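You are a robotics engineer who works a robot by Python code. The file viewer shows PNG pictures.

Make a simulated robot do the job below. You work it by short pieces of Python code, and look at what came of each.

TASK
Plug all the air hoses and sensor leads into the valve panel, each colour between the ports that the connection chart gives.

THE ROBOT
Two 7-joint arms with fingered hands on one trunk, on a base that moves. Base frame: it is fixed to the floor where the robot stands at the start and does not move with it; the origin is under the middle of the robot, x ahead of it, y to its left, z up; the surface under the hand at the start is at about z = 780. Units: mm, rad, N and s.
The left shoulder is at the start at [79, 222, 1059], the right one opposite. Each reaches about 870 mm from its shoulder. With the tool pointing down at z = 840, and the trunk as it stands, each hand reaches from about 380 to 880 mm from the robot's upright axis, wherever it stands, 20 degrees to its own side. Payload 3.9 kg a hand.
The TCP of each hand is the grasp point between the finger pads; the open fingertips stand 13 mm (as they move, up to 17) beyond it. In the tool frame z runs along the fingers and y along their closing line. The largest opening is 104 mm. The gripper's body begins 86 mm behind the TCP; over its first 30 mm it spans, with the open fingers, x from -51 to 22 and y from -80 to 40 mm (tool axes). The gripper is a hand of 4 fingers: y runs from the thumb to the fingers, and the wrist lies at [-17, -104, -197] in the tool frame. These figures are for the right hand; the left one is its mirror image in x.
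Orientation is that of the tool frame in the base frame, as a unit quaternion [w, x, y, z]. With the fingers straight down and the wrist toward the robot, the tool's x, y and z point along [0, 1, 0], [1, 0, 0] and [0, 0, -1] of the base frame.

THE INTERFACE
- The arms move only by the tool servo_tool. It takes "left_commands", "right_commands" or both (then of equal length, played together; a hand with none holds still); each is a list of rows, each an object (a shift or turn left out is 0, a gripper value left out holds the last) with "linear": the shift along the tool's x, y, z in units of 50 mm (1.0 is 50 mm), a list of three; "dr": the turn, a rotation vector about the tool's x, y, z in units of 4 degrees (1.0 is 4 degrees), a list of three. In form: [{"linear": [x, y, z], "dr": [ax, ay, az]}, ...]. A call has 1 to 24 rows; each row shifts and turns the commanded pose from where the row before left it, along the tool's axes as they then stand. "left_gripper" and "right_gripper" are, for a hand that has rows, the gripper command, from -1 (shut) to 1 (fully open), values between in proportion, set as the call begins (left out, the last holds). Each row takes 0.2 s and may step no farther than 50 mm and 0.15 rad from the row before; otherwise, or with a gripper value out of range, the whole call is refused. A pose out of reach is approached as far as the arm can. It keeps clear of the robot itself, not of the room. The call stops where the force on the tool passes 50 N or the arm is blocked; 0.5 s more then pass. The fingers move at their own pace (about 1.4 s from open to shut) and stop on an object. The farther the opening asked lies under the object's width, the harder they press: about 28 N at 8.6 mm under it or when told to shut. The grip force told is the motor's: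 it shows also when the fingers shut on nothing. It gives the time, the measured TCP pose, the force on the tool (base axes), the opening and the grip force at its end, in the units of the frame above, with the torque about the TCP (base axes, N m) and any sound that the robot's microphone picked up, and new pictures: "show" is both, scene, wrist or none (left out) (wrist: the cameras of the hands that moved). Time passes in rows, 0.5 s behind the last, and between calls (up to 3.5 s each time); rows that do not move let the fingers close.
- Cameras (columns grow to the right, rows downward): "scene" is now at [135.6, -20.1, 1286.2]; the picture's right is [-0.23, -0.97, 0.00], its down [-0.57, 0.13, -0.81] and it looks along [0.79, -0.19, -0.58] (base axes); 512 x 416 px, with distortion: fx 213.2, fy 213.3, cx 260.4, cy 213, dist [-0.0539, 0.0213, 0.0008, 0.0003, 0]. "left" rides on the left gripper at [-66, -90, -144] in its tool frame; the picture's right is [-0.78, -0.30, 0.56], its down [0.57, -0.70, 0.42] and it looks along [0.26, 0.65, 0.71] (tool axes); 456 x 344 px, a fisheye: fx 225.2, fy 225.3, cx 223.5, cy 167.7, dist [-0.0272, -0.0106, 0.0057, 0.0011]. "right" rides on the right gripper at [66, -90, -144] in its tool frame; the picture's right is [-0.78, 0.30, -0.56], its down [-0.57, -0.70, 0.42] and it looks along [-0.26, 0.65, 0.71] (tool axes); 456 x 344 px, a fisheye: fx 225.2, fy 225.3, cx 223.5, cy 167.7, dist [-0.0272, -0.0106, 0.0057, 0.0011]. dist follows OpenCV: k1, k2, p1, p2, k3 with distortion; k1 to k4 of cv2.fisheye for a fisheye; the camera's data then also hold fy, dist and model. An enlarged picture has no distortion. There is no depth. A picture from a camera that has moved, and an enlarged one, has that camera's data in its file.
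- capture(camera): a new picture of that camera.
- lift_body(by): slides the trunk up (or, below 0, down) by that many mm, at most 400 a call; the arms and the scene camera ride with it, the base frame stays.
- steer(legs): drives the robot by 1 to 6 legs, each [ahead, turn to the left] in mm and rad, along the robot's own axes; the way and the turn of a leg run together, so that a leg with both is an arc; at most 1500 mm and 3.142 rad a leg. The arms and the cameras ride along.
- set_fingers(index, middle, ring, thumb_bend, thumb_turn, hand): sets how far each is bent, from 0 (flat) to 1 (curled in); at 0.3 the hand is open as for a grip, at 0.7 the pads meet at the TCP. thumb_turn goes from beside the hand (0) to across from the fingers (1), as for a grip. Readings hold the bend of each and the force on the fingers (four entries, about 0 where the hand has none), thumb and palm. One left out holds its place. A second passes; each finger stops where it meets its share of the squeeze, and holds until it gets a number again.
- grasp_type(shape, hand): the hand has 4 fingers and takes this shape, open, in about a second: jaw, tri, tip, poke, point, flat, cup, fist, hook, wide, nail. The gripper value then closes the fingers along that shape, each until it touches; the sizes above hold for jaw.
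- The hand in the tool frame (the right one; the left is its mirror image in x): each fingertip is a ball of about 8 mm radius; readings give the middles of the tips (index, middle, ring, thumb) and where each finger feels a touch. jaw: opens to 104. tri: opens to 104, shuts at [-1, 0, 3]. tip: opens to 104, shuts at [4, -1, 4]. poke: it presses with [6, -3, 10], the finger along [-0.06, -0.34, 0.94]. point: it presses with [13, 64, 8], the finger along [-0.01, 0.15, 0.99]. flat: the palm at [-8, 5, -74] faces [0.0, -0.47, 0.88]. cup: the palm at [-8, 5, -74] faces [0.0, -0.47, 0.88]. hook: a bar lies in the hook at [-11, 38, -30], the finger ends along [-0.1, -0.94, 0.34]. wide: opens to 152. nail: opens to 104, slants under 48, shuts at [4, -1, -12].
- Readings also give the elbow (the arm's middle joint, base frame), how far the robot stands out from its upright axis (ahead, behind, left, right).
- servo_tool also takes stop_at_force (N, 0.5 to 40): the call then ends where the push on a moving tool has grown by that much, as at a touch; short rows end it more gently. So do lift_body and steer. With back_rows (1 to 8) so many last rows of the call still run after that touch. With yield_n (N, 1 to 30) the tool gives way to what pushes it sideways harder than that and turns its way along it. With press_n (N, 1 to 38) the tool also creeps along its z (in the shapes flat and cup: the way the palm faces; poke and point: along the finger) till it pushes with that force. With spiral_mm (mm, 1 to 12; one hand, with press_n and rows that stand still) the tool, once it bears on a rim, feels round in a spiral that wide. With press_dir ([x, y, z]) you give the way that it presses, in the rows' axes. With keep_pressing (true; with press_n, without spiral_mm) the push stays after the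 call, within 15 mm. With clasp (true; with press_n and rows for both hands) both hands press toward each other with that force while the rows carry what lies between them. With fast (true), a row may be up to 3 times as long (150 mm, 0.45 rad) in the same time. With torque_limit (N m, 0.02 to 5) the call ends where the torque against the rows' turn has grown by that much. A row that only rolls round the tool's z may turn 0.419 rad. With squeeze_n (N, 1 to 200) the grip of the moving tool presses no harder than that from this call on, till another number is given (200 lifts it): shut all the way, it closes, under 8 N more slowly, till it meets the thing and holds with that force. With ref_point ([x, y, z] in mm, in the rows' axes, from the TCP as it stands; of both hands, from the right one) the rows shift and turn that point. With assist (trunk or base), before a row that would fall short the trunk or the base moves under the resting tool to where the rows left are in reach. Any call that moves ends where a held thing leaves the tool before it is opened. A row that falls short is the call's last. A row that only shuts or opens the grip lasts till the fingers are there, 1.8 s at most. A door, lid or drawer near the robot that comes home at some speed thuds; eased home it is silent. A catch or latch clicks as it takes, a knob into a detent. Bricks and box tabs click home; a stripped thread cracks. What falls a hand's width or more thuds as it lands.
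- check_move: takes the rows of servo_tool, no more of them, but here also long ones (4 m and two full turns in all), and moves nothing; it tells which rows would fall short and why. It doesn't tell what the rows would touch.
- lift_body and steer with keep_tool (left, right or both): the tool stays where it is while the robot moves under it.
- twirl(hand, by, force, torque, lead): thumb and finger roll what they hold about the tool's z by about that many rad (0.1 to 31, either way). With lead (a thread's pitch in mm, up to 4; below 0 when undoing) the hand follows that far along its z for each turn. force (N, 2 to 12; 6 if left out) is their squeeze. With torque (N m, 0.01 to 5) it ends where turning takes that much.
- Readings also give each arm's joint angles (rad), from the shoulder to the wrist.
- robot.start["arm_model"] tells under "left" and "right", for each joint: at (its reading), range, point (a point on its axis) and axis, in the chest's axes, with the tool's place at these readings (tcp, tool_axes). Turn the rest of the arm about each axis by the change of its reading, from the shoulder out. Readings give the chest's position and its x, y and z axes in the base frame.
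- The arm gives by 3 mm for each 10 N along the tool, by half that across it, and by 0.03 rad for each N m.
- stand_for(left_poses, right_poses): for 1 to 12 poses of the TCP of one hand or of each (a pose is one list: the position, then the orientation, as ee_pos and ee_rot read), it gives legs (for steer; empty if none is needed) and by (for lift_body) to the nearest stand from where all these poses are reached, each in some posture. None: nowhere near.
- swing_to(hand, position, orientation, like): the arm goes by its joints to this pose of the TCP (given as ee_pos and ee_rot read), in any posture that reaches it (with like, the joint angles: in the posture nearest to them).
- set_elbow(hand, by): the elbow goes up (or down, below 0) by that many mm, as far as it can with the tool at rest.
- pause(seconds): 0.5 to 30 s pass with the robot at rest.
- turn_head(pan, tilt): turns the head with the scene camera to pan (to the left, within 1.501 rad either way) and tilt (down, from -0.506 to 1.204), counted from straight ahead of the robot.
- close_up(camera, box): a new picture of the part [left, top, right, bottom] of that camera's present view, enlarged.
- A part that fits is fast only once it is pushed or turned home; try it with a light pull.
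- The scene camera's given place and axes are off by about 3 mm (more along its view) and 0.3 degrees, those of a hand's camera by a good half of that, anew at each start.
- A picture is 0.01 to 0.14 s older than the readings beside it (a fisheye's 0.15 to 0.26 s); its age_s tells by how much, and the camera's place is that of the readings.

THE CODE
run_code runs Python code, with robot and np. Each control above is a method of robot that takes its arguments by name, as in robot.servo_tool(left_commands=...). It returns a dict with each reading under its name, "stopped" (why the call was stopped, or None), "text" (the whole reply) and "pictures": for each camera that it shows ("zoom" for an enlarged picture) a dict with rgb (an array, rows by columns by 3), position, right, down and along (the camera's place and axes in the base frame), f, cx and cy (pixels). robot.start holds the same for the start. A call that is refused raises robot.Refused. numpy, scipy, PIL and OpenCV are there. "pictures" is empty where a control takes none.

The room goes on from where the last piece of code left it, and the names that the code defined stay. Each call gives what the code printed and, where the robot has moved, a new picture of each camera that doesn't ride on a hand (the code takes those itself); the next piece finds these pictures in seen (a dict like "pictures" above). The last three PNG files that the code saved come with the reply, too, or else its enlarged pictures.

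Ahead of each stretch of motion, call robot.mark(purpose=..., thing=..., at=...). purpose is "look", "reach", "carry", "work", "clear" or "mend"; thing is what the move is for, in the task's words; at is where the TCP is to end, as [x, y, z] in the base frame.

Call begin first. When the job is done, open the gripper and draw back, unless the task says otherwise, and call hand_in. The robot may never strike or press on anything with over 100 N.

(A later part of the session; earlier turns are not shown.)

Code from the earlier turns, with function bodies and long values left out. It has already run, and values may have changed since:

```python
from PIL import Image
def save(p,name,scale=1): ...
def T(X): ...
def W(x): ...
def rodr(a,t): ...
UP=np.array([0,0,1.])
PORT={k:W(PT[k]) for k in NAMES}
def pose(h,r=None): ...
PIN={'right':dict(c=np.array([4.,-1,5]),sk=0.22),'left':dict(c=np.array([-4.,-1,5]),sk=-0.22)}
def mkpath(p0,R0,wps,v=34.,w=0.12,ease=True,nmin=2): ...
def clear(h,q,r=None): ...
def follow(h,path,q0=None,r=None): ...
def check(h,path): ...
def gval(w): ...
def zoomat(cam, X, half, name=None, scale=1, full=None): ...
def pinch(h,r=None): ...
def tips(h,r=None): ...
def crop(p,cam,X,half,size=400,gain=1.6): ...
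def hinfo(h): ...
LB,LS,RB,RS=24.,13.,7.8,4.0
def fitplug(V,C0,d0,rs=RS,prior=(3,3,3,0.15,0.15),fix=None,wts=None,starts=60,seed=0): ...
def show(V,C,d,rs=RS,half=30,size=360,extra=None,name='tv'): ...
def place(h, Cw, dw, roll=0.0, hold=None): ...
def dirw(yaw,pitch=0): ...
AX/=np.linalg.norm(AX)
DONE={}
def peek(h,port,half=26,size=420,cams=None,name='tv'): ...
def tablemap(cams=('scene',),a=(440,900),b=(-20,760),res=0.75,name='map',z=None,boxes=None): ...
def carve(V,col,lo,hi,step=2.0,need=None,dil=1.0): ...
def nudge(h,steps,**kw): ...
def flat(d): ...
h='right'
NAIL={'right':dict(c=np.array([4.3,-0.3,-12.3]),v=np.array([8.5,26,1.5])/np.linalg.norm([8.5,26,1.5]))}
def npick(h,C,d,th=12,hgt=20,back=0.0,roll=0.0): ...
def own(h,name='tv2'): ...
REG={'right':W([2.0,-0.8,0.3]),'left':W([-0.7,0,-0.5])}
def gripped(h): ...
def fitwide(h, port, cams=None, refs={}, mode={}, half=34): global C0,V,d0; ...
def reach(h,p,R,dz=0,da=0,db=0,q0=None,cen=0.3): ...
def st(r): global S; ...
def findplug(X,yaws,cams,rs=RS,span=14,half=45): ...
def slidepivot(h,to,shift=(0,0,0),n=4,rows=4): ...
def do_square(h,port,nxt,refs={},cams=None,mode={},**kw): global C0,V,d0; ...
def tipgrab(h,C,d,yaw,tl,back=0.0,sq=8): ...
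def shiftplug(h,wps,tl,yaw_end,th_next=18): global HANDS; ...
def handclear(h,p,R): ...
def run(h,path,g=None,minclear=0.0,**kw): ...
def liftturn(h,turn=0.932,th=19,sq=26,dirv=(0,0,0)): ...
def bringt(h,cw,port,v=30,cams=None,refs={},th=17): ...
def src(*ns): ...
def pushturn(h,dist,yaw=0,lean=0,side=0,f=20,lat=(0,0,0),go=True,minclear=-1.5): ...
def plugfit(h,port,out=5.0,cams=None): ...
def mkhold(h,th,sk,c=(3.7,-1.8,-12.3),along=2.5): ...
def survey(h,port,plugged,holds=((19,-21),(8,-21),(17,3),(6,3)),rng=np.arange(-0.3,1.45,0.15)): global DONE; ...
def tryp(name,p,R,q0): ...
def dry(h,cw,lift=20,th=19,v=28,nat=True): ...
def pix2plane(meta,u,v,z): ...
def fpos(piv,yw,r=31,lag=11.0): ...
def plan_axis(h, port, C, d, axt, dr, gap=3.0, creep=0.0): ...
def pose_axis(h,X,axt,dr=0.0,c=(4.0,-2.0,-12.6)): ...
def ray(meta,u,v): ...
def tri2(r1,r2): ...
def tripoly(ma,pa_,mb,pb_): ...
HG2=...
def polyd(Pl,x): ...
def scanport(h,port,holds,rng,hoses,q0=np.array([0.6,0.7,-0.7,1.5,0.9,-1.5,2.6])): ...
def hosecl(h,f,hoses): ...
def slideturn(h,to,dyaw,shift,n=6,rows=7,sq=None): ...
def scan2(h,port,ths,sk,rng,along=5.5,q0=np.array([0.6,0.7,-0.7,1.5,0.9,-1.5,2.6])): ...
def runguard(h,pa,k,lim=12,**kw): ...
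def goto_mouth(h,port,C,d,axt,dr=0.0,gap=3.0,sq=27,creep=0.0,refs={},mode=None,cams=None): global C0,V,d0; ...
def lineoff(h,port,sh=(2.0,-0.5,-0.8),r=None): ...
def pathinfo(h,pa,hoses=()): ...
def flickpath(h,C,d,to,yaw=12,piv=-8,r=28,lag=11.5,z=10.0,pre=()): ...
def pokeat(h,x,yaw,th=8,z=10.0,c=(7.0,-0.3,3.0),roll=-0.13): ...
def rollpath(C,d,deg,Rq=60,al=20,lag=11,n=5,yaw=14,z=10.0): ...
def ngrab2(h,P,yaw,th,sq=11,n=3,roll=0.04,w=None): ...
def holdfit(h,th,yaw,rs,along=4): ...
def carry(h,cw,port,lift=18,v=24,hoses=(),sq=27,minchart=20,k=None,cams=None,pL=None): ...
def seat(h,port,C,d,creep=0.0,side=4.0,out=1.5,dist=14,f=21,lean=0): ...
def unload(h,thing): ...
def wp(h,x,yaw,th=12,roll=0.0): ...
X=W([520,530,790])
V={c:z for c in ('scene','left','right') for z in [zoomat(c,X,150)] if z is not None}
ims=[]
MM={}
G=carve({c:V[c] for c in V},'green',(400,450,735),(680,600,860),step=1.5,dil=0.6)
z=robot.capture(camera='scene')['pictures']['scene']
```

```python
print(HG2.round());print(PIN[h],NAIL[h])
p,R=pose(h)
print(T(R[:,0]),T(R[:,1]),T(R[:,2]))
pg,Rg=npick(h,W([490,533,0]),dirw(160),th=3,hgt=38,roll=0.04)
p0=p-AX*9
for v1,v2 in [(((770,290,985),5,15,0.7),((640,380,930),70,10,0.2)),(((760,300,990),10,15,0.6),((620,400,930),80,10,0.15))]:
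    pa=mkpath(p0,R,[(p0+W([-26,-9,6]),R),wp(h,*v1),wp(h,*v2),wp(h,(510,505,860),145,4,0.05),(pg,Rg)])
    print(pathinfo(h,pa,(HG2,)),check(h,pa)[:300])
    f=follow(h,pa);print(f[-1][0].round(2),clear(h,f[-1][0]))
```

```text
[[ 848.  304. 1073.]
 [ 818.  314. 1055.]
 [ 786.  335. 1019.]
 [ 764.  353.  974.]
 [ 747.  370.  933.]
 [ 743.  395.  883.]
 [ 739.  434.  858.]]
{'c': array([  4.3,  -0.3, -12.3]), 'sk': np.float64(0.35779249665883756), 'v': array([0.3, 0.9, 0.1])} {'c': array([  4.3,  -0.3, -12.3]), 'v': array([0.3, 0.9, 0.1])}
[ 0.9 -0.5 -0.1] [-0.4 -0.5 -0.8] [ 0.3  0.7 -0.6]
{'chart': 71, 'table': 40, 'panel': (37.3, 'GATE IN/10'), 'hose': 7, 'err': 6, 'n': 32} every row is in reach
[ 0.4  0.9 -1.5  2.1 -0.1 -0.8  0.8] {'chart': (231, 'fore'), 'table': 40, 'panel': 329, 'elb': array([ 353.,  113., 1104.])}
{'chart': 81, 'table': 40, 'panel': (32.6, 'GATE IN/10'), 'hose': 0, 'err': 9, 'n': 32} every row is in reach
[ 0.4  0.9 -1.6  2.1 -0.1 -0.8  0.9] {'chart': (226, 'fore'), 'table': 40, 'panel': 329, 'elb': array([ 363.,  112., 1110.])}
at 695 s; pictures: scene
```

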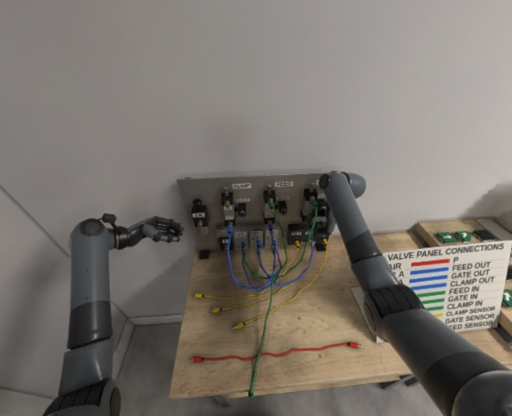

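```python
HB2=np.array([[846,305,976],[815,310,962],[785,330,920],[760,360,870],[745,400,845],[745,440,835]],float)
for v1,v2 in [(((785,275,990),0,15,0.8),((650,330,950),60,10,0.3)),(((780,280,985),3,15,0.75),((640,340,940),65,10,0.25)),(((775,270,985),3,15,0.7),((630,350,940),70,10,0.2))]:
    pa=mkpath(p0,R,[(p0+W([-26,-11,8]),R),wp(h,*v1),wp(h,*v2),wp(h,(510,495,865),140,4,0.05),(pg,Rg)])
    f=follow(h,pa);print(pathinfo(h,pa,(HG2,)),hosecl(h,f,(HG2,))[:14],hosecl(h,f,(HB2,))[:14],check(h,pa)[:100])
```

```text
{'chart': 57, 'table': 40, 'panel': (43.1, 'GATE IN/9'), 'hose': 8, 'err': 7, 'n': 31} [8, 12, 19, 23, 27, 34, 42, 51, 59, 68, 77, 81, 81, 82] [12, 29, 44, 51, 59, 69, 80, 85, 88, 91, 92, 95, 98, 103] every row is in reach
{'chart': 61, 'table': 40, 'panel': (40.1, 'GATE IN/9'), 'hose': 8, 'err': 5, 'n': 30} [8, 11, 14, 18, 22, 29, 38, 47, 57, 67, 78, 78, 79, 81] [13, 27, 38, 44, 52, 63, 75, 80, 84, 86, 89, 93, 98, 103] every row is in reach
{'chart': 53, 'table': 40, 'panel': (39.8, 'GATE IN/9'), 'hose': 8, 'err': 5, 'n': 31} [8, 13, 18, 24, 30, 35, 42, 49, 57, 66, 76, 82, 81, 81] [12, 28, 39, 45, 52, 61, 73, 83, 89, 91, 93, 95, 98, 103] every row is in reach
at 695 s; pictures: scene
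```

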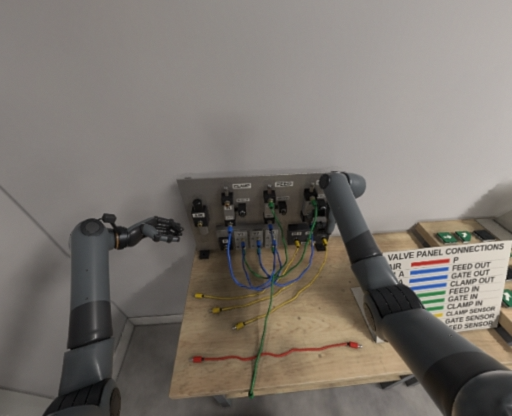

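```python
unload(h,'blue hose plug in GATE OUT')
p0,R=pose(h)
robot.mark(purpose='reach',thing='green hose whose plug hangs over the table edge',at=pg.tolist())
pa=[(p0,R)]*2+mkpath(p0,R,[(p0+W([-26,-11,8]),R),wp(h,(780,280,985),3,15,0.75),wp(h,(640,340,940),65,10,0.25),wp(h,(510,495,865),140,4,0.05),(pg,Rg)])
run(h,pa,g=gval(24),squeeze_n=11);hinfo(h)
peek(h,'GATE OUT',cams=('left','scene'))
X=W([480,536,792])
ims=[];M={}
for cam in ('right','scene'):
    z=zoomat(cam,X,80);im,M[cam]=crop(z,cam,X,70,560);ims.append(im)
Image.fromarray(np.hstack(ims)).save('tv2.png')
```

```text
moved [-1.5  0.6  0.7] cpt [872.1 291.5 994.5] []
t 696.2 w 8.5 gf 27.6 ff [26.0, 0.0, 0.0, 0.0, 24.4, 0.0] F [-1.9 -0.7 -0.6] tips [7.9, 10.4, -11.7] [-2.4, -10.4, -15.3] touch [[6.0, 5.9, -11.9], None, None, [0.4, -6.0, -14.5]]
t 704.5 right at [492.5 532.4 812.6] err [-0.8  1.5 -0.4] rot 0.005 F [ 0.2 -0.9 -0.3] w 24.2 gf 0.1
t 704.5 w 24.2 gf 0.1 ff [0.0, 0.0, 0.0, 0.0, 0.1, 0.0] F [ 0.2 -0.9 -0.3] tips [9.2, 18.9, -12.6] [0.2, -19.8, -14.1] touch None
at 704 s; pictures: scene, tv.png, tv2.png
```

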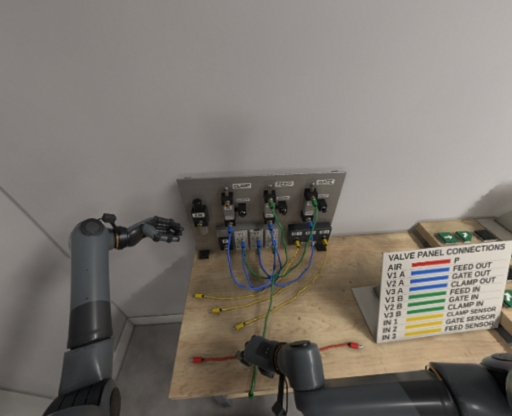

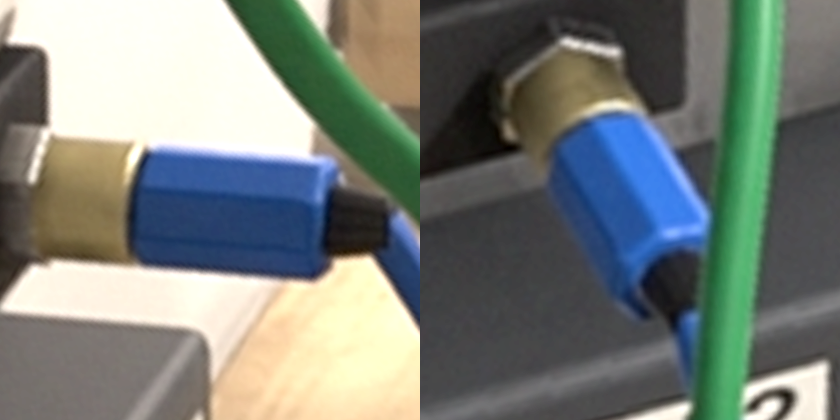

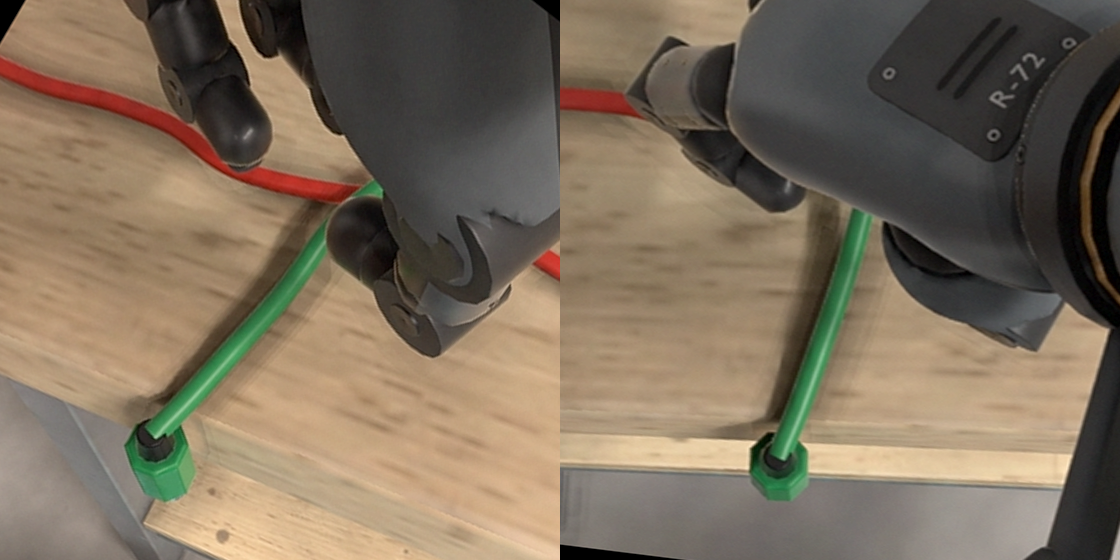

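```python
H=tripoly(M['right'],[(165,427),(210,378),(255,327),(290,280),(322,238)],M['scene'],[(224,458),(240,405),(262,335),(282,270),(302,215),(315,180)])
print(tips(h)[[0,3]],T(pinch(h)))
print(T(M['right'][5]),T(M['scene'][5]))
print('red',[pix2plane(M['right'],u,v,783).round() for u,v in [(60,88),(150,113),(200,148),(260,178),(330,196)]])
print('plug',tri2(ray(M['right'],150,438),ray(M['scene'],219,457)),T(tri2(ray(M['right'],150,438),ray(M['scene'],219,457))[0]))
```

```text
[437. 548. 781.] 0.1; [454. 544. 780.] 0.1; [471. 539. 780.] 0.0; [485. 535. 784.] 0.1; [497. 531. 790.] 0.1; 
[[497.2 552.6 825.6]
 [480.5 516.5 826.6]] [488.8 534.6 826.1]
[386.2 496.9 958. ] [ 332.8  530.3 1515.8]
red [array([523., 628., 783.]), array([525., 597., 783.]), array([518., 577., 783.]), array([514., 556., 783.]), array([516., 536., 783.])]
plug (array([690.5, 123.5, 779.2]), np.float64(2.4759561728578285)) [435.3 550.1 779.2]
at 704 s; pictures: none, as the robot has not moved
```

```python
P=W([490,532,0])
robot.mark(purpose='mend',thing='green hose: pinch it to bring its plug back onto the table',at=npick(h,P,dirw(161),th=3,hgt=1)[0].tolist())
ngrab2(h,P,161,3,sq=11)
print(S[h+'_grip_width'],tips(h)[[0,3]]);own(h)
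```

```text
t 706.2 right at [493.3 528.9 775.5] err [-0.  -1.  -0.5] rot 0.006 F [-1.   0.8 -0.9] w 24.2 gf 0.0
t 706.7 w 24.2 gf 0.1 ff [1.7, 0.0, 0.0, 0.0, 1.2, 0.0] F [ 1.  -0.4  3.4] tips [9.2, 18.9, -12.6] [0.3, -20.1, -13.8] touch [[7.7, 17.6, -3.9], None, None, [1.7, -18.4, -5.2]]
 [497.8 549.4 788.2] [481.2 513.  788.9] [array([498. , 547.7, 779.5]), None, None, array([480.9, 515.4, 780.4])] [491.8 534.9 776.4]
t 707.8 w 4.0 gf 0.1 ff [2.2, 0.0, 0.0, 0.1, 2.3, 0.1] F [-0.7 -0.5  4.7] tips [8.0, 6.5, -10.7] [-0.5, -13.1, -12.6] touch [[6.9, 6.2, -3.8], None, None, [5.3, -9.1, -4.6]]
 [491.  539.  786.7] [485.9 518.2 788.2] [array([491.5, 538.2, 779.8]), None, None, array([483.5, 525.1, 780.4])] [487.9 535.1 775.5]
4.0 [[491.  539.  786.7]
 [485.9 518.2 788.2]]
at 708 s; pictures: scene, tv2.png
```

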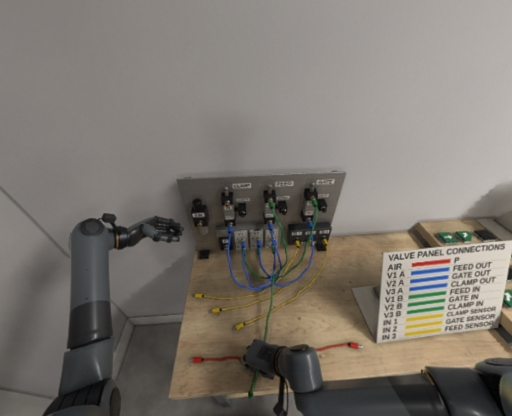

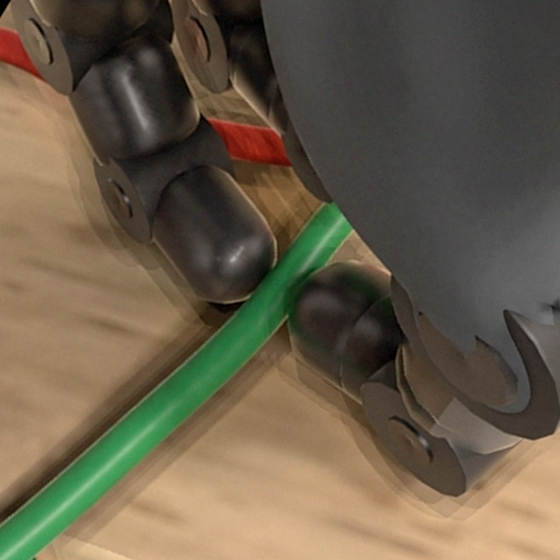

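```python
r=st(robot.pause(seconds=0.5));hinfo(h);print(tips(h)[[0,3]]);own(h)
```

```text
t 708.4 w 1.4 gf 11.5 ff [1.3, 0.0, 0.1, 0.1, 1.5, 0.1] F [ 0.2 -0.6  2. ] tips [7.2, 4.0, -12.0] [1.0, -12.4, -14.2] touch [[7.3, 4.2, -5.6], None, None, [5.0, -7.7, -4.8]]
[[490.4 536.  787.3]
 [485.4 519.2 789.2]]
at 709 s; pictures: scene, tv2.png
```

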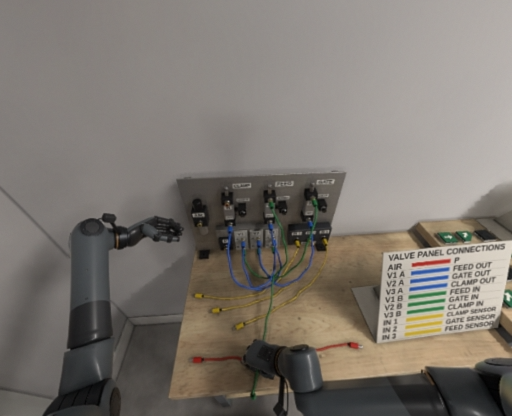

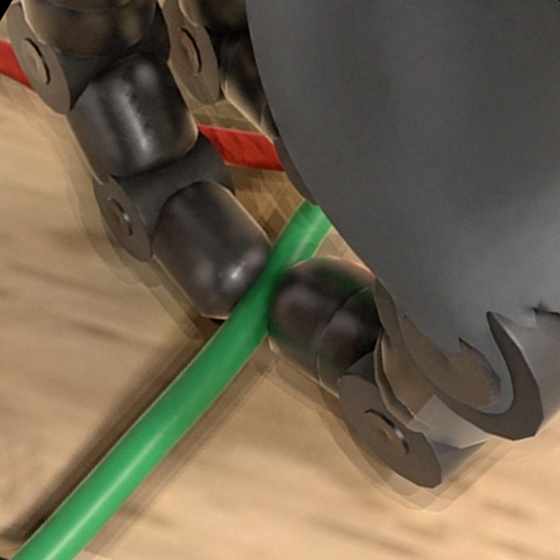

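```python
p,R=pose(h);robot.mark(purpose='mend',thing='green hose: lift its plug over the table edge',at=(p+UP*20).tolist())
nudge(h,[(0,0,5),(0,0,7),(0,0,8)]);own(h)
```

```text
moved [-0.2 -0.1 17.8] cpt [463.5 622.6 822.8] []
t 709.6 w 0.9 gf 11.2 ff [0.0, 0.0, 0.1, 0.0, 0.1, 0.1] F [-0.1  0.1 -0.3] tips [7.2, 4.0, -12.0] [1.0, -12.4, -14.2] touch None
at 710 s; pictures: scene, tv2.png
```

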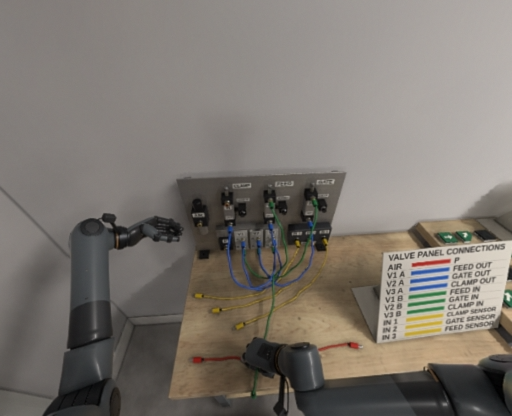

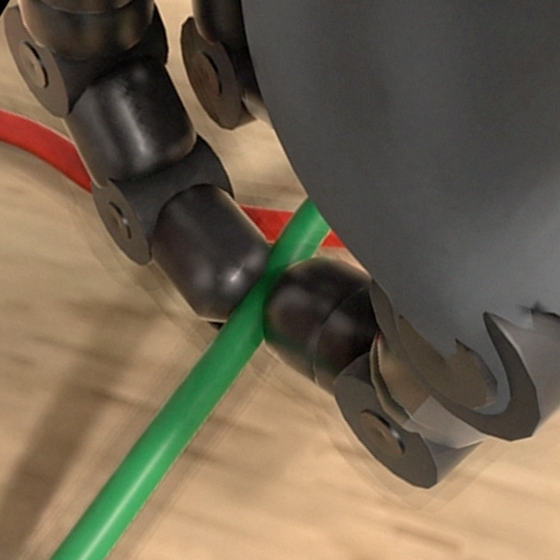

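```python
p,R=pose(h);p1=p+W([8,8,48]);robot.mark(purpose='mend',thing='green hose: lift its plug over the table edge',at=p1.tolist())
run(h,mkpath(p,R,[(p1,R)],v=9));hinfo(h)
def look2(X,half=70,size=560,cams=('right','scene'),name='tv2'):
    ims=[]
    for cam in cams:
        z=zoomat(cam,X,half+10)
        if z is None: continue
        im,M[cam]=crop(z,cam,X,half,size);ims.append(im)
    Image.fromarray(np.hstack(ims)).save(name+'.png')
look2(W([470,545,820]));print(T(pinch(h)))
```

```text
t 711.6 right at [500.7 535.9 842. ] err [-0.5 -0.8  1.2] rot 0.003 F [-0.5  0.4 -0.2] w 0.7 gf 10.8
t 711.6 w 0.7 gf 10.8 ff [0.1, 0.0, 0.0, 0.0, 0.0, 0.1] F [-0.5  0.4 -0.2] tips [7.2, 4.0, -12.0] [1.0, -12.4, -14.2] touch None
[495.2 534.8 855.2]
at 712 s; pictures: scene, tv2.png
```

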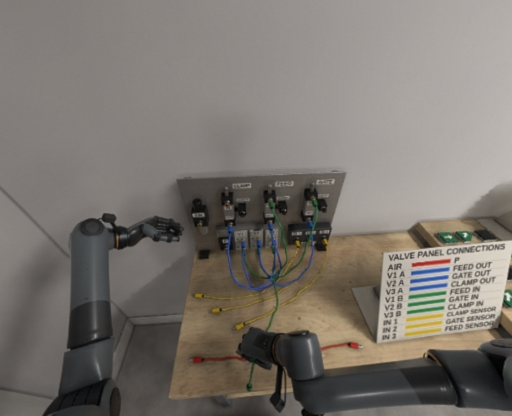

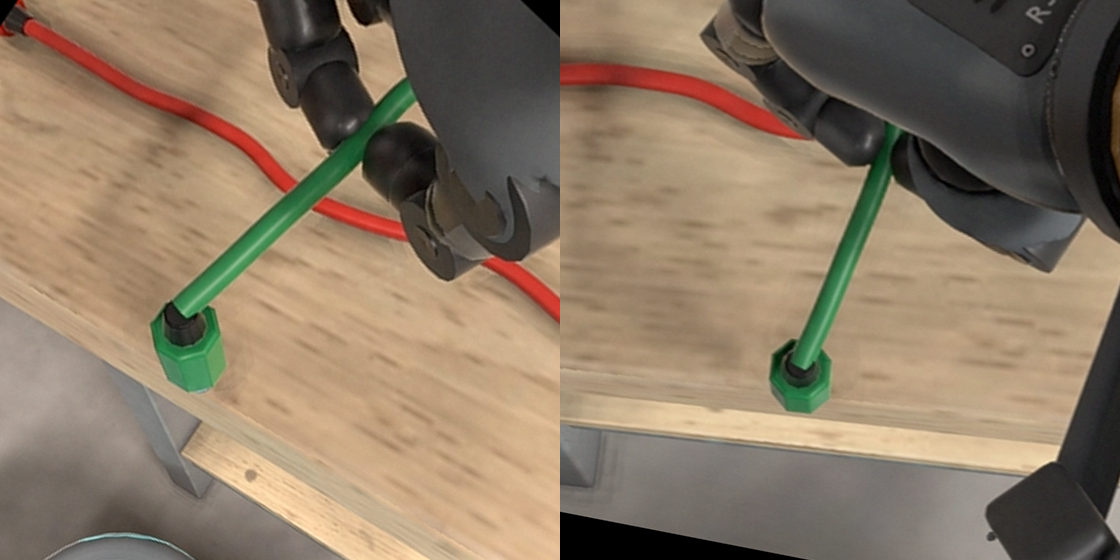

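```python
X,e=tri2(ray(M['right'],178,310),ray(M['scene'],243,365));print(T(X),e)
V={c:zoomat(c,X-UP*15,40) for c in ('right','scene')}
C,d,sc=fitplug(V,X-UP*19,-UP+AX*-0.05,rs=RS,prior=(5,3,3,0.2,0.2),starts=80);show(V,C,d,RS,half=36);print(T(C),T(d),sc,'nose',T(C+25*d))
```

```text
[441.9 551.2 848.4] 1.9608602041907934
[442.2 552.1 825.7] [ 0.   0.1 -1. ] [0.6 0.6] nose [442.2 553.5 800.8]
at 712 s; pictures: tv.png
```

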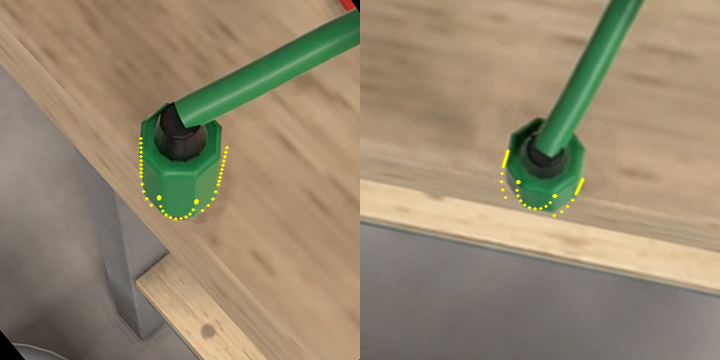

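```python
p,R=pose(h)
def hp(x,yaw):
    Rn=rodr(UP,np.radians(yaw-161))@R;return W(x)-Rn@(R.T@(Pn-p)),Rn
Pn=pinch(h)
pa=mkpath(p,R,[hp((510,585,854),153),hp((536,636,848),145)],v=12,w=0.06)
print(pathinfo(h,pa),check(h,pa)[:100],len(pa))
robot.mark(purpose='mend',thing='green hose: bring its plug over the table',at=pa[-1][0].tolist())
run(h,pa);hinfo(h);look2(W([505,660,815]),half=80);print(T(pinch(h)))
```

```text
{'chart': 190, 'table': 62, 'panel': (258.5, 'V1 A/6'), 'hose': None, 'err': 0, 'n': 11} every row is in reach 11
t 714.3 right at [541.2 636.4 836. ] err [-0.4  0.8  1.2] rot 0.013 F [0.2 0.3 0.1] w 0.7 gf 11.4
t 714.3 w 0.7 gf 11.4 ff [0.0, 0.1, 0.0, 0.0, 0.1, 0.0] F [0.2 0.3 0.1] tips [7.2, 4.0, -12.0] [1.0, -12.4, -14.2] touch None
[535.7 636.7 849.2]
at 715 s; pictures: scene, tv2.png
```

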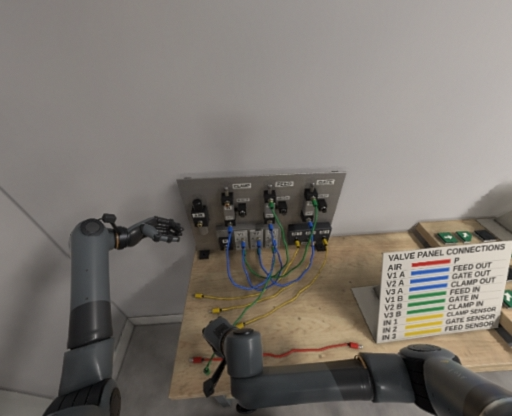

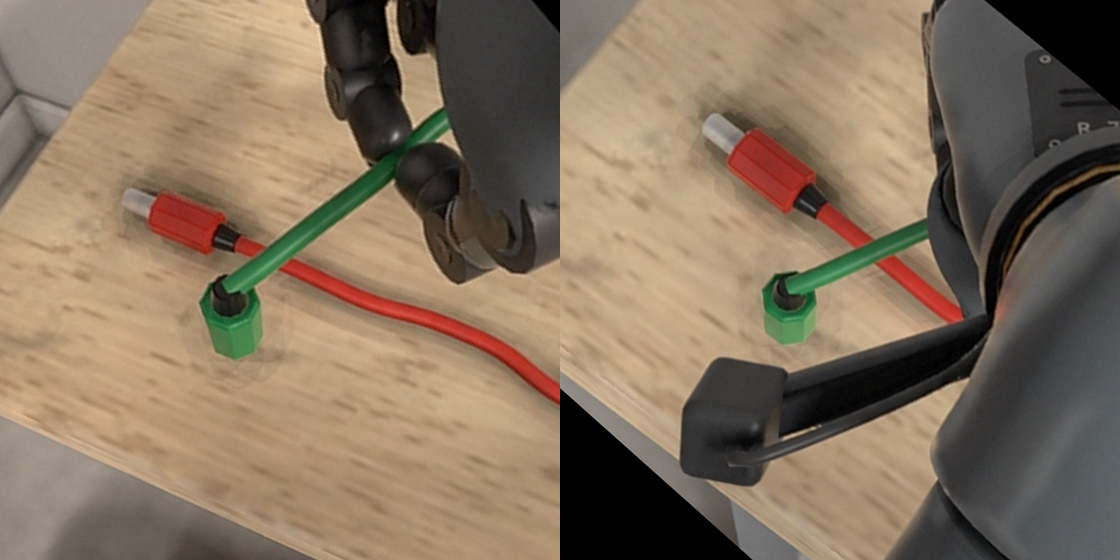

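```python
X,e=tri2(ray(M['right'],226,285),ray(M['scene'],228,283));print(T(X),e)
V={c:zoomat(c,X-UP*15,40) for c in ('right','scene')}
C,d,sc=fitplug(V,X-UP*21,-UP+AX*-0.05,rs=RS,prior=(5,3,3,0.2,0.2),starts=80);show(V,C,d,RS,half=36);print(T(C),T(d),sc,'nose',T(C+25*d))
tablemap(('scene',),a=(400,900),b=(300,780),res=0.7)
```

```text
[491.3 668.5 831.2] 1.3105938083167277
[492.2 669.5 817.9] [ 0.2  0.2 -1. ] [0.6 0.5] nose [497.4 674.1 793.8]
at 715 s; pictures: tv.png, map.png
```

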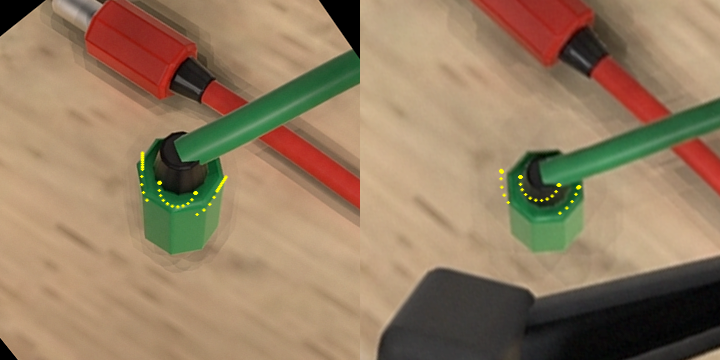

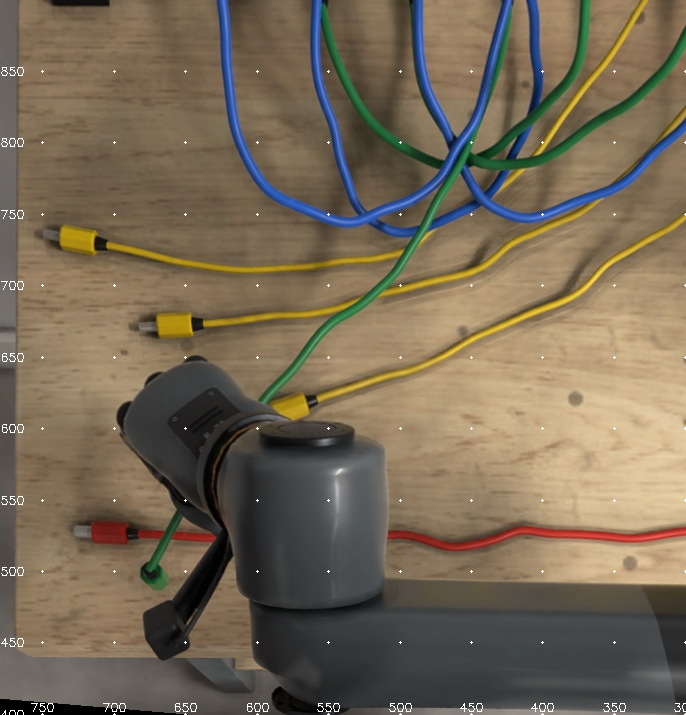

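```python
p,R=pose(h);Pn=pinch(h)
def hp(x,yaw,y0=145):
    Rn=rodr(UP,np.radians(yaw-y0))@R;return W(x)-Rn@(R.T@(Pn-p)),Rn
pa=mkpath(p,R,[hp((528,629,844),146),hp((533,615,834),147),hp((541,597,817),148),hp((545,585,799),149)],v=8,w=0.06)
print(pathinfo(h,pa),len(pa))
robot.mark(purpose='mend',thing='green hose: lay its plug down on the table',at=pa[-1][0].tolist())
run(h,pa);hinfo(h);look2(W([505,625,790]),half=80);print(T(pinch(h)))
```

```text
{'chart': 190, 'table': 13, 'panel': (242.4, 'V1 B/6'), 'hose': None, 'err': 0, 'n': 12} 12
t 718.0 right at [551.4 584.2 784.3] err [ 0.9 -0.9 -1.5] rot 0.010 F [-0.2 -0.3 -0.2] w 0.7 gf 10.7
t 718.0 w 0.7 gf 10.7 ff [0.1, 0.2, 0.0, 0.1, 0.0, 0.1] F [-0.2 -0.3 -0.2] tips [7.2, 4.0, -12.0] [1.0, -12.4, -14.2] touch None
[545.8 584.2 797.5]
at 718 s; pictures: scene, tv2.png
```

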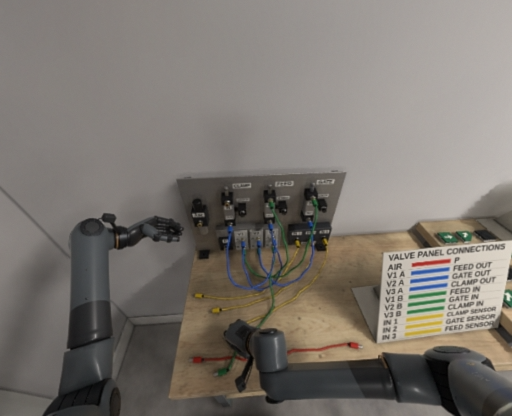

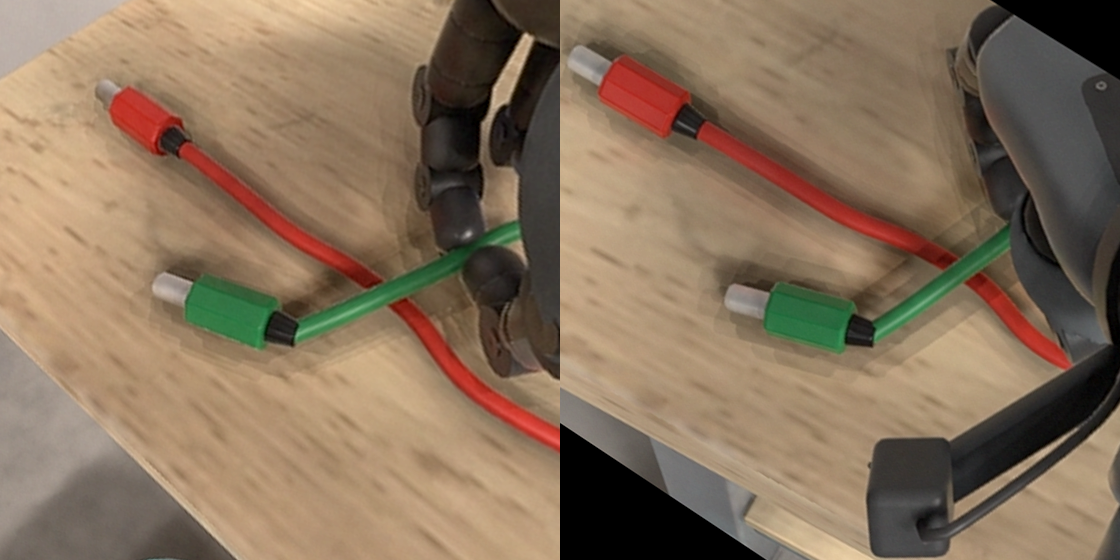

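```python
C,d=findplug(W([492,633,789]),(100,115),('right','scene'))
yaw=np.degrees(np.arctan2(T(d)[1],T(d)[0]))
p,R=pose(h);pg,Rg=npick(h,C,dirw(yaw),th=15,hgt=24,back=5,roll=0.04)
pa=[(p,R)]*2+mkpath(p,R,[(p+UP*24,R),(pg,Rg)],v=14,w=0.1)
print(pathinfo(h,pa),check(h,pa)[:100],T(pg))
robot.mark(purpose='reach',thing='free plug of the green hose from V3 B',at=pg.tolist())
run(h,pa,g=gval(24),squeeze_n=11);hinfo(h)
C,d=findplug(C,(yaw-15,yaw,yaw+15),('right',));look2(C,half=60)
```

```text
plug [491.2 627.  788.4] yaw 102.4 pitch -1.0 [0.2 0.7]
{'chart': 196, 'table': 12, 'panel': (242.0, 'V1 B/6'), 'hose': None, 'err': 0, 'n': 15} every row is in reach [491.7 620.9 798.5]
t 722.5 right at [490.4 621.6 798.5] err [-1.3  0.7 -0. ] rot 0.006 F [-0.1 -0.9 -0.5] w 24.5 gf 0.0
t 722.5 w 24.5 gf 0.0 ff [0.1, 0.0, 0.0, 0.0, 0.1, 0.0] F [-0.1 -0.9 -0.5] tips [9.3, 19.3, -11.5] [0.2, -20.9, -12.8] touch None
plug [495.9 635.4 788.4] yaw 116.0 pitch -0.2 [0.3]
at 722 s; pictures: scene, tv.png, tv2.png
```

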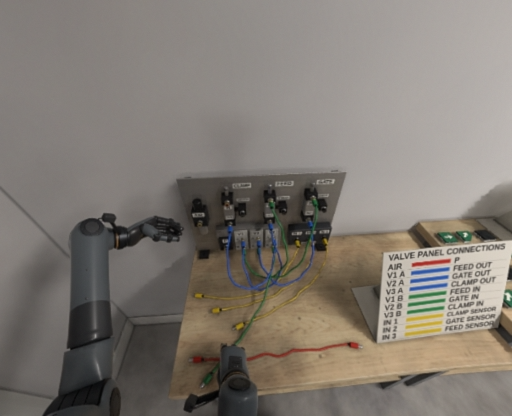

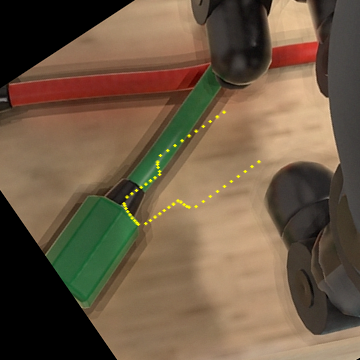

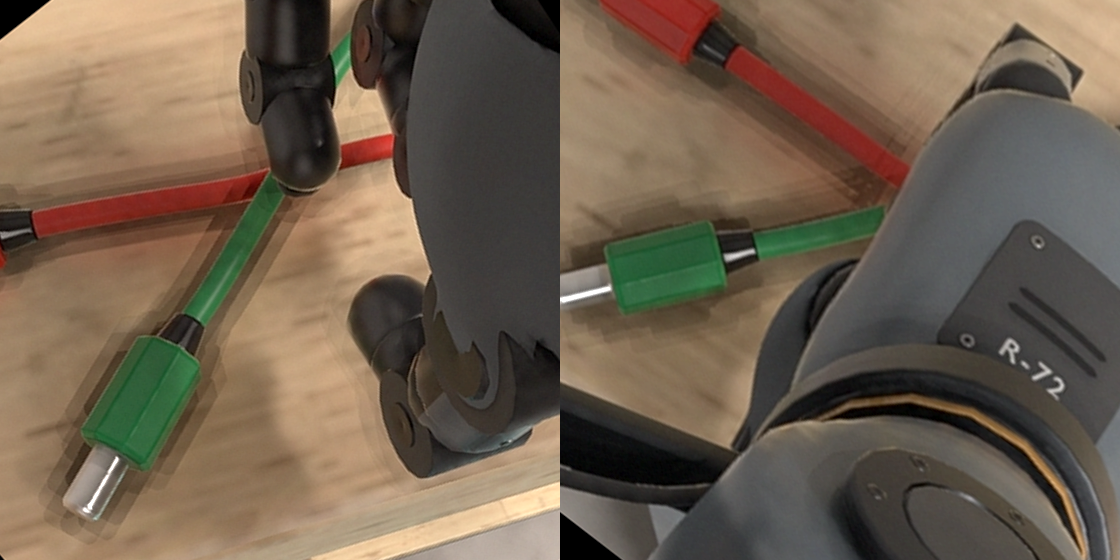

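```python
c0=pix2plane(M['right'],140,402,789);n0=pix2plane(M['right'],85,505,789);print(c0,n0)
dd=n0-c0;y0=np.degrees(np.arctan2(dd[1],dd[0]))
C,d=findplug(W(c0),(y0,),('right','scene'),span=6);yaw=np.degrees(np.arctan2(T(d)[1],T(d)[0]))
```

```text
[477.4 670.2 789. ] [460.4 684.7 789. ]
plug [478.1 668.9 788.6] yaw 137.2 pitch 0.4 [0.6 0.6]
at 722 s; pictures: tv.png
```

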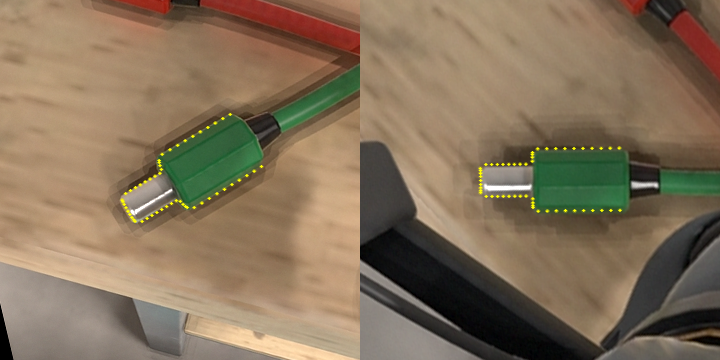

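```python
P=C-4.5*flat(d);yw=135
p1,R1=npick(h,P,dirw(yw),th=17,hgt=1.0,roll=0.04)
pa=mkpath(*pose(h),[(p1+UP*24,R1)],v=12,w=0.1);print(check(h,pa+[(p1,R1)])[:100],follow(h,pa)[-1][0].round(2))
robot.mark(purpose='reach',thing='free plug of the green hose from V3 B',at=p1.tolist())
ngrab2(h,P,yw,17,w=26)
print(gripped(h));C,d=holdfit(h,17,yaw,RS)
```

```text
every row is in reach [ 0.3  0.4 -1.5  1.9 -0.1 -1.   1.3]
t 725.3 right at [482.6 664.5 776.5] err [ 1.5 -0.2  1. ] rot 0.005 F [0.4 1.2 0.3] w 26.7 gf 0.1
t 726.0 w 26.8 gf 0.0 ff [2.9, 0.1, 0.0, 0.0, 0.2, 0.0] F [0.9 0.  4.1] tips [9.1, 20.2, -11.9] [-0.2, -22.4, -13.6] touch [[4.5, 19.9, -5.0], None, None, None]
 [499.7 679.  787.8] [465.8 651.6 789.9] [array([500. , 676.3, 779.9]), None, None, None] [495.2 673.7 772.6]
t 727.5 w 9.9 gf 10.9 ff [11.1, 0.1, 0.0, 0.1, 10.7, 0.2] F [-1.   0.2  3.4] tips [7.6, 9.8, -12.1] [0.3, -15.4, -14.4] touch [[6.3, 5.1, -12.6], None, None, [0.4, -9.5, -12.4]]
 [490.6 673.3 787.9] [471.5 655.2 790. ] [array([487. , 669.9, 788.4]), None, None, array([476.4, 658.3, 787.7])] [490.7 668.2 777.1]
tips apart 26.3 z [787.9 790. ]
True
plug [475.  668.6 787.7] yaw 136.2 pitch 0.1 [0.6] ['right']
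[  9.9  -6.2 -10. ] [0.9, -0.34, 0.27]
plug centre from the pinch: along 7.4, outward 1.4
at 728 s; pictures: scene, tv.png
```

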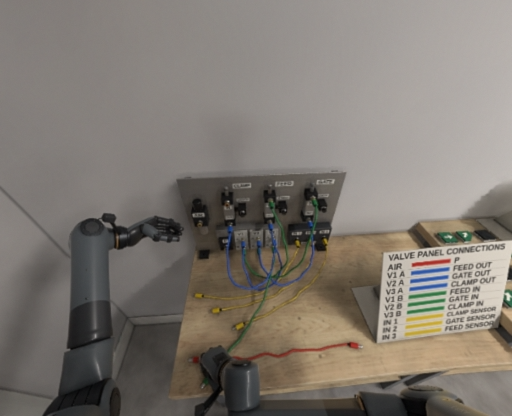

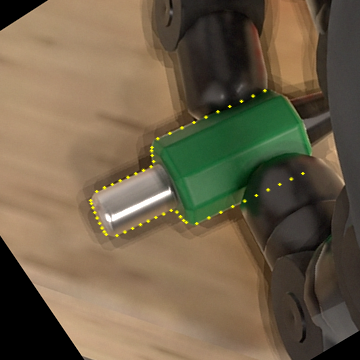

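```python
port='CLAMP IN'
mkhold(h,16,-20,along=5,c=(4,-2,-12))
for ro in np.arange(0.1,1.25,0.12):
    p_,R_=place(h,PORT[port]-AX*13,AX,ro);c=handclear(h,p_,R_);qq,e,lim=reach(h,p_,R_,q0=np.array([0.6,0.7,-0.7,1.5,0.9,-1.5,2.0]),cen=0.02)
    print('%.2f'%ro,c,'cam',T(p_+R_@[68,-95,-150]).round(),'e%.0f'%e,'lim %.2f'%lim.min(),clear(h,qq))
p,R=pose(h)
cw=[((520,655,900),118,0.05),((610,630,1015),68,0.25),((735,605,1072),16,0.65),((838,595,1076),0,0.85)]
pa=mkpath(p,R,[(p+UP*18,R)]+[place(h,W(x),dirw(y),r_) for x,y,r_ in cw],v=24)
f=follow(h,pa);print(pathinfo(h,pa,(HG2,)),check(h,pa)[:200],f[-1][0].round(2));print(hosecl(h,f,(HG2,)))
print(tips('left'))
```

```text
0.10 (13.8, 'CLAMP IN/8') cam [ 915.  645. 1240.] e17 lim 0.14 {'chart': (365, 'fore'), 'table': 290, 'panel': -37, 'elb': array([ 526.,  472., 1298.])}
0.22 (13.8, 'CLAMP IN/8') cam [ 915.  625. 1245.] e3 lim 0.18 {'chart': (362, 'fore'), 'table': 284, 'panel': -49, 'elb': array([ 527.,  469., 1298.])}
0.34 (13.8, 'CLAMP IN/8') cam [ 915.  605. 1247.] e0 lim 0.16 {'chart': (305, 'fore'), 'table': 280, 'panel': -51, 'elb': array([ 542.,  431., 1257.])}
0.46 (13.8, 'CLAMP IN/8') cam [ 914.  584. 1247.] e0 lim 0.12 {'chart': (269, 'fore'), 'table': 277, 'panel': -50, 'elb': array([ 549.,  400., 1238.])}
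0.58 (13.8, 'CLAMP IN/8') cam [ 914.  564. 1244.] e0 lim 0.11 {'chart': (242, 'fore'), 'table': 274, 'panel': -50, 'elb': array([ 550.,  377., 1222.])}
0.70 (13.8, 'CLAMP IN/8') cam [ 914.  544. 1239.] e0 lim 0.10 {'chart': (220, 'fore'), 'table': 271, 'panel': -50, 'elb': array([ 549.,  357., 1208.])}
0.82 (13.8, 'CLAMP IN/8') cam [ 914.  525. 1232.] e0 lim 0.11 {'chart': (202, 'fore'), 'table': 268, 'panel': -50, 'elb': array([ 546.,  340., 1194.])}
0.94 (13.8, 'CLAMP IN/8') cam [ 914.  507. 1223.] e0 lim 0.12 {'chart': (187, 'fore'), 'table': 266, 'panel': -50, 'elb': array([ 541.,  326., 1181.])}
1.06 (13.8, 'CLAMP IN/8') cam [ 914.  490. 1211.] e0 lim 0.15 {'chart': (176, 'fore'), 'table': 264, 'panel': -50, 'elb': array([ 535.,  313., 1168.])}
1.18 (13.8, 'CLAMP IN/8') cam [ 914.  474. 1197.] e0 lim 0.18 {'chart': (167, 'fore'), 'table': 261, 'panel': -50, 'elb': array([ 528.,  303., 1156.])}
{'chart': 222, 'table': 13, 'panel': (36.2, 'CLAMP IN/8'), 'hose': 198, 'err': 109, 'n': 27} every row is in reach [ 0.9 -0.4  0.   1.2  0.1 -1.9  2.5]
[268, 265, 258, 250, 244, 241, 239, 235, 234, 233, 234, 235, 237, 236, 222, 216, 215, 217, 216, 216, 217, 215, 211, 205, 201, 198, 199]
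[[ 823.7  743.3 1040.8]
 [ 820.6  751.2 1023.7]
 [ 818.9  762.5 1007.6]
 [ 783.   746.9 1041. ]]
at 728 s; pictures: scene
```

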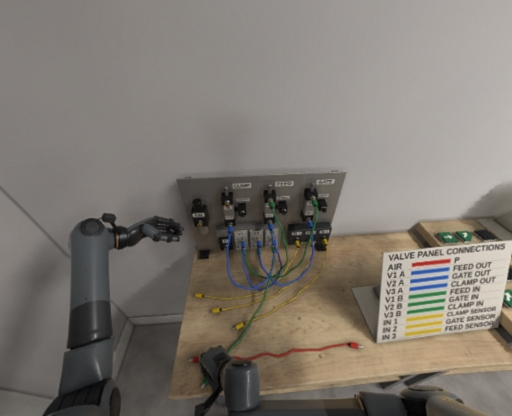

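```python
cw=[((520,652,900),118,0.08),((610,622,1012),68,0.4),((735,600,1072),16,0.8),((838,595,1076),0,0.92)]
pa=mkpath(p,R,[(p+UP*18,R)]+[place(h,W(x),dirw(y),r_) for x,y,r_ in cw],v=24)
ck=check(h,pa+[place(h,PORT[port]-AX*10,AX,0.92)]);print(ck[:200])
if 'every' in ck: C,d=carry(h,cw,port,hoses=(HG2,));print(S['right_joint angles'])
```

```text
every row is in reach
{'chart': 221, 'table': 13, 'panel': (36.2, 'CLAMP IN/8'), 'hose': 194, 'err': 119, 'n': 27} every row is in reach
t 733.9 right at [ 835.4  604.6 1063.6] err [ 3.4 -0.3 -4.3] rot 0.005 F [ 0.2 -0.2  0.4] w 7.6 gf 12.2
t 733.9 w 7.6 gf 12.2 ff [12.0, 0.1, 0.0, 0.0, 11.9, 0.0] F [ 0.2 -0.2  0.4] tips [7.7, 9.5, -11.6] [-1.8, -14.5, -14.1] touch [[5.8, 5.1, -11.4], None, None, [0.4, -8.9, -13.8]]
{'chart': (166, 'fore'), 'table': 262, 'panel': -23, 'elb': array([ 538.,  295., 1174.])}
right cyl [2.5 0.6 0.3] 0.33 ring [1.5 1.3 0.7] 0.13 cyl
left cyl [-0.9 -0.4 -0.2] 0.82 ring [-0.7 -0.3 -0.3] 0.56 ring
axis [0.984 0.111 0.141] hold [  5.1   0.2 -11.4] [ 0.827 -0.494  0.269] [0.3 0.6] tip-port [-20.7   0.8  -3.4]
plug centre from the pinch: along 0.9, outward 0.8
[1.044, 0.267, -0.702, 1.374, 1.091, -1.651, 2.991]
at 734 s; pictures: scene, tv.png
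```

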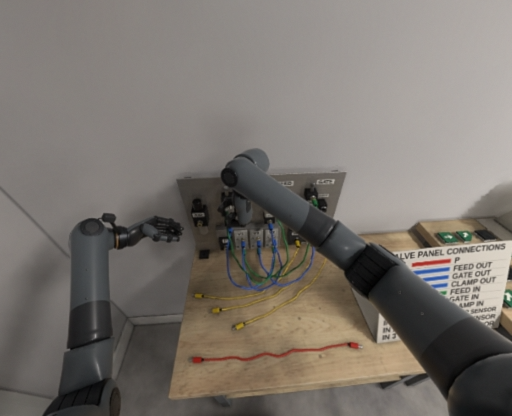

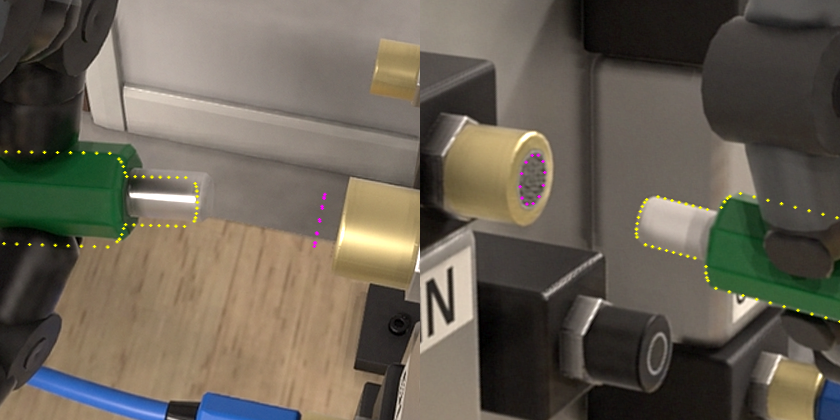

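```python
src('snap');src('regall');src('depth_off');print(REG)
r=st(robot.pause(seconds=0.5));hinfo(h);print(T(pose(h)[0]),S['right_joint angles'])
C,d=fitwide(h,port)
```

```text
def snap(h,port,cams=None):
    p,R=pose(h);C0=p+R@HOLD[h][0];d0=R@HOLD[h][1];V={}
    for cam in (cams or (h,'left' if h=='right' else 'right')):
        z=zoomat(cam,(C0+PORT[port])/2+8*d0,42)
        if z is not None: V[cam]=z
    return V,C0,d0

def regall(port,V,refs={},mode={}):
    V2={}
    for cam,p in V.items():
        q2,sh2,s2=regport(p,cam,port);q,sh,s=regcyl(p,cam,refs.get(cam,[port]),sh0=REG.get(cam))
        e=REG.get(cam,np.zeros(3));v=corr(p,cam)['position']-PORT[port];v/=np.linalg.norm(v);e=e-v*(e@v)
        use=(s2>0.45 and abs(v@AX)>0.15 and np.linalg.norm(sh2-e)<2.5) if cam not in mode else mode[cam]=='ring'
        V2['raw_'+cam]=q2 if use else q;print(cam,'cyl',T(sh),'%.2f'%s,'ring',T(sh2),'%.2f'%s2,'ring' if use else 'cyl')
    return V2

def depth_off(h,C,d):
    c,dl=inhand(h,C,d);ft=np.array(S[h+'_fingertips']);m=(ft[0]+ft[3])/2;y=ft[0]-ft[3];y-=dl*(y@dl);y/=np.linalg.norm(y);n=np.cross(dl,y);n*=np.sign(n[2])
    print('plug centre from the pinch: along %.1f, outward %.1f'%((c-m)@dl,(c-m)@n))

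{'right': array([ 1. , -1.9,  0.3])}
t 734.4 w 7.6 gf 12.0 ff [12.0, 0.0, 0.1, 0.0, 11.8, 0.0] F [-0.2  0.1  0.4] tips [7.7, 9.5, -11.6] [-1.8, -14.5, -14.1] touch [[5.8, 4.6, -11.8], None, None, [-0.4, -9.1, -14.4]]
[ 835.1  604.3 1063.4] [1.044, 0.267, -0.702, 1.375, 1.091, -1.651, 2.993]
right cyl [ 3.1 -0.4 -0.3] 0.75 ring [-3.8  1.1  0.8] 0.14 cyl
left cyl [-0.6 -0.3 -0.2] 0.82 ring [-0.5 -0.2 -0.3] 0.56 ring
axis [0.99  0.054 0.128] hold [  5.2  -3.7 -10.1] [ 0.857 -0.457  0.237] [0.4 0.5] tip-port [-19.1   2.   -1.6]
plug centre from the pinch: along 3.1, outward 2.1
at 734 s; pictures: scene, tv.png
```

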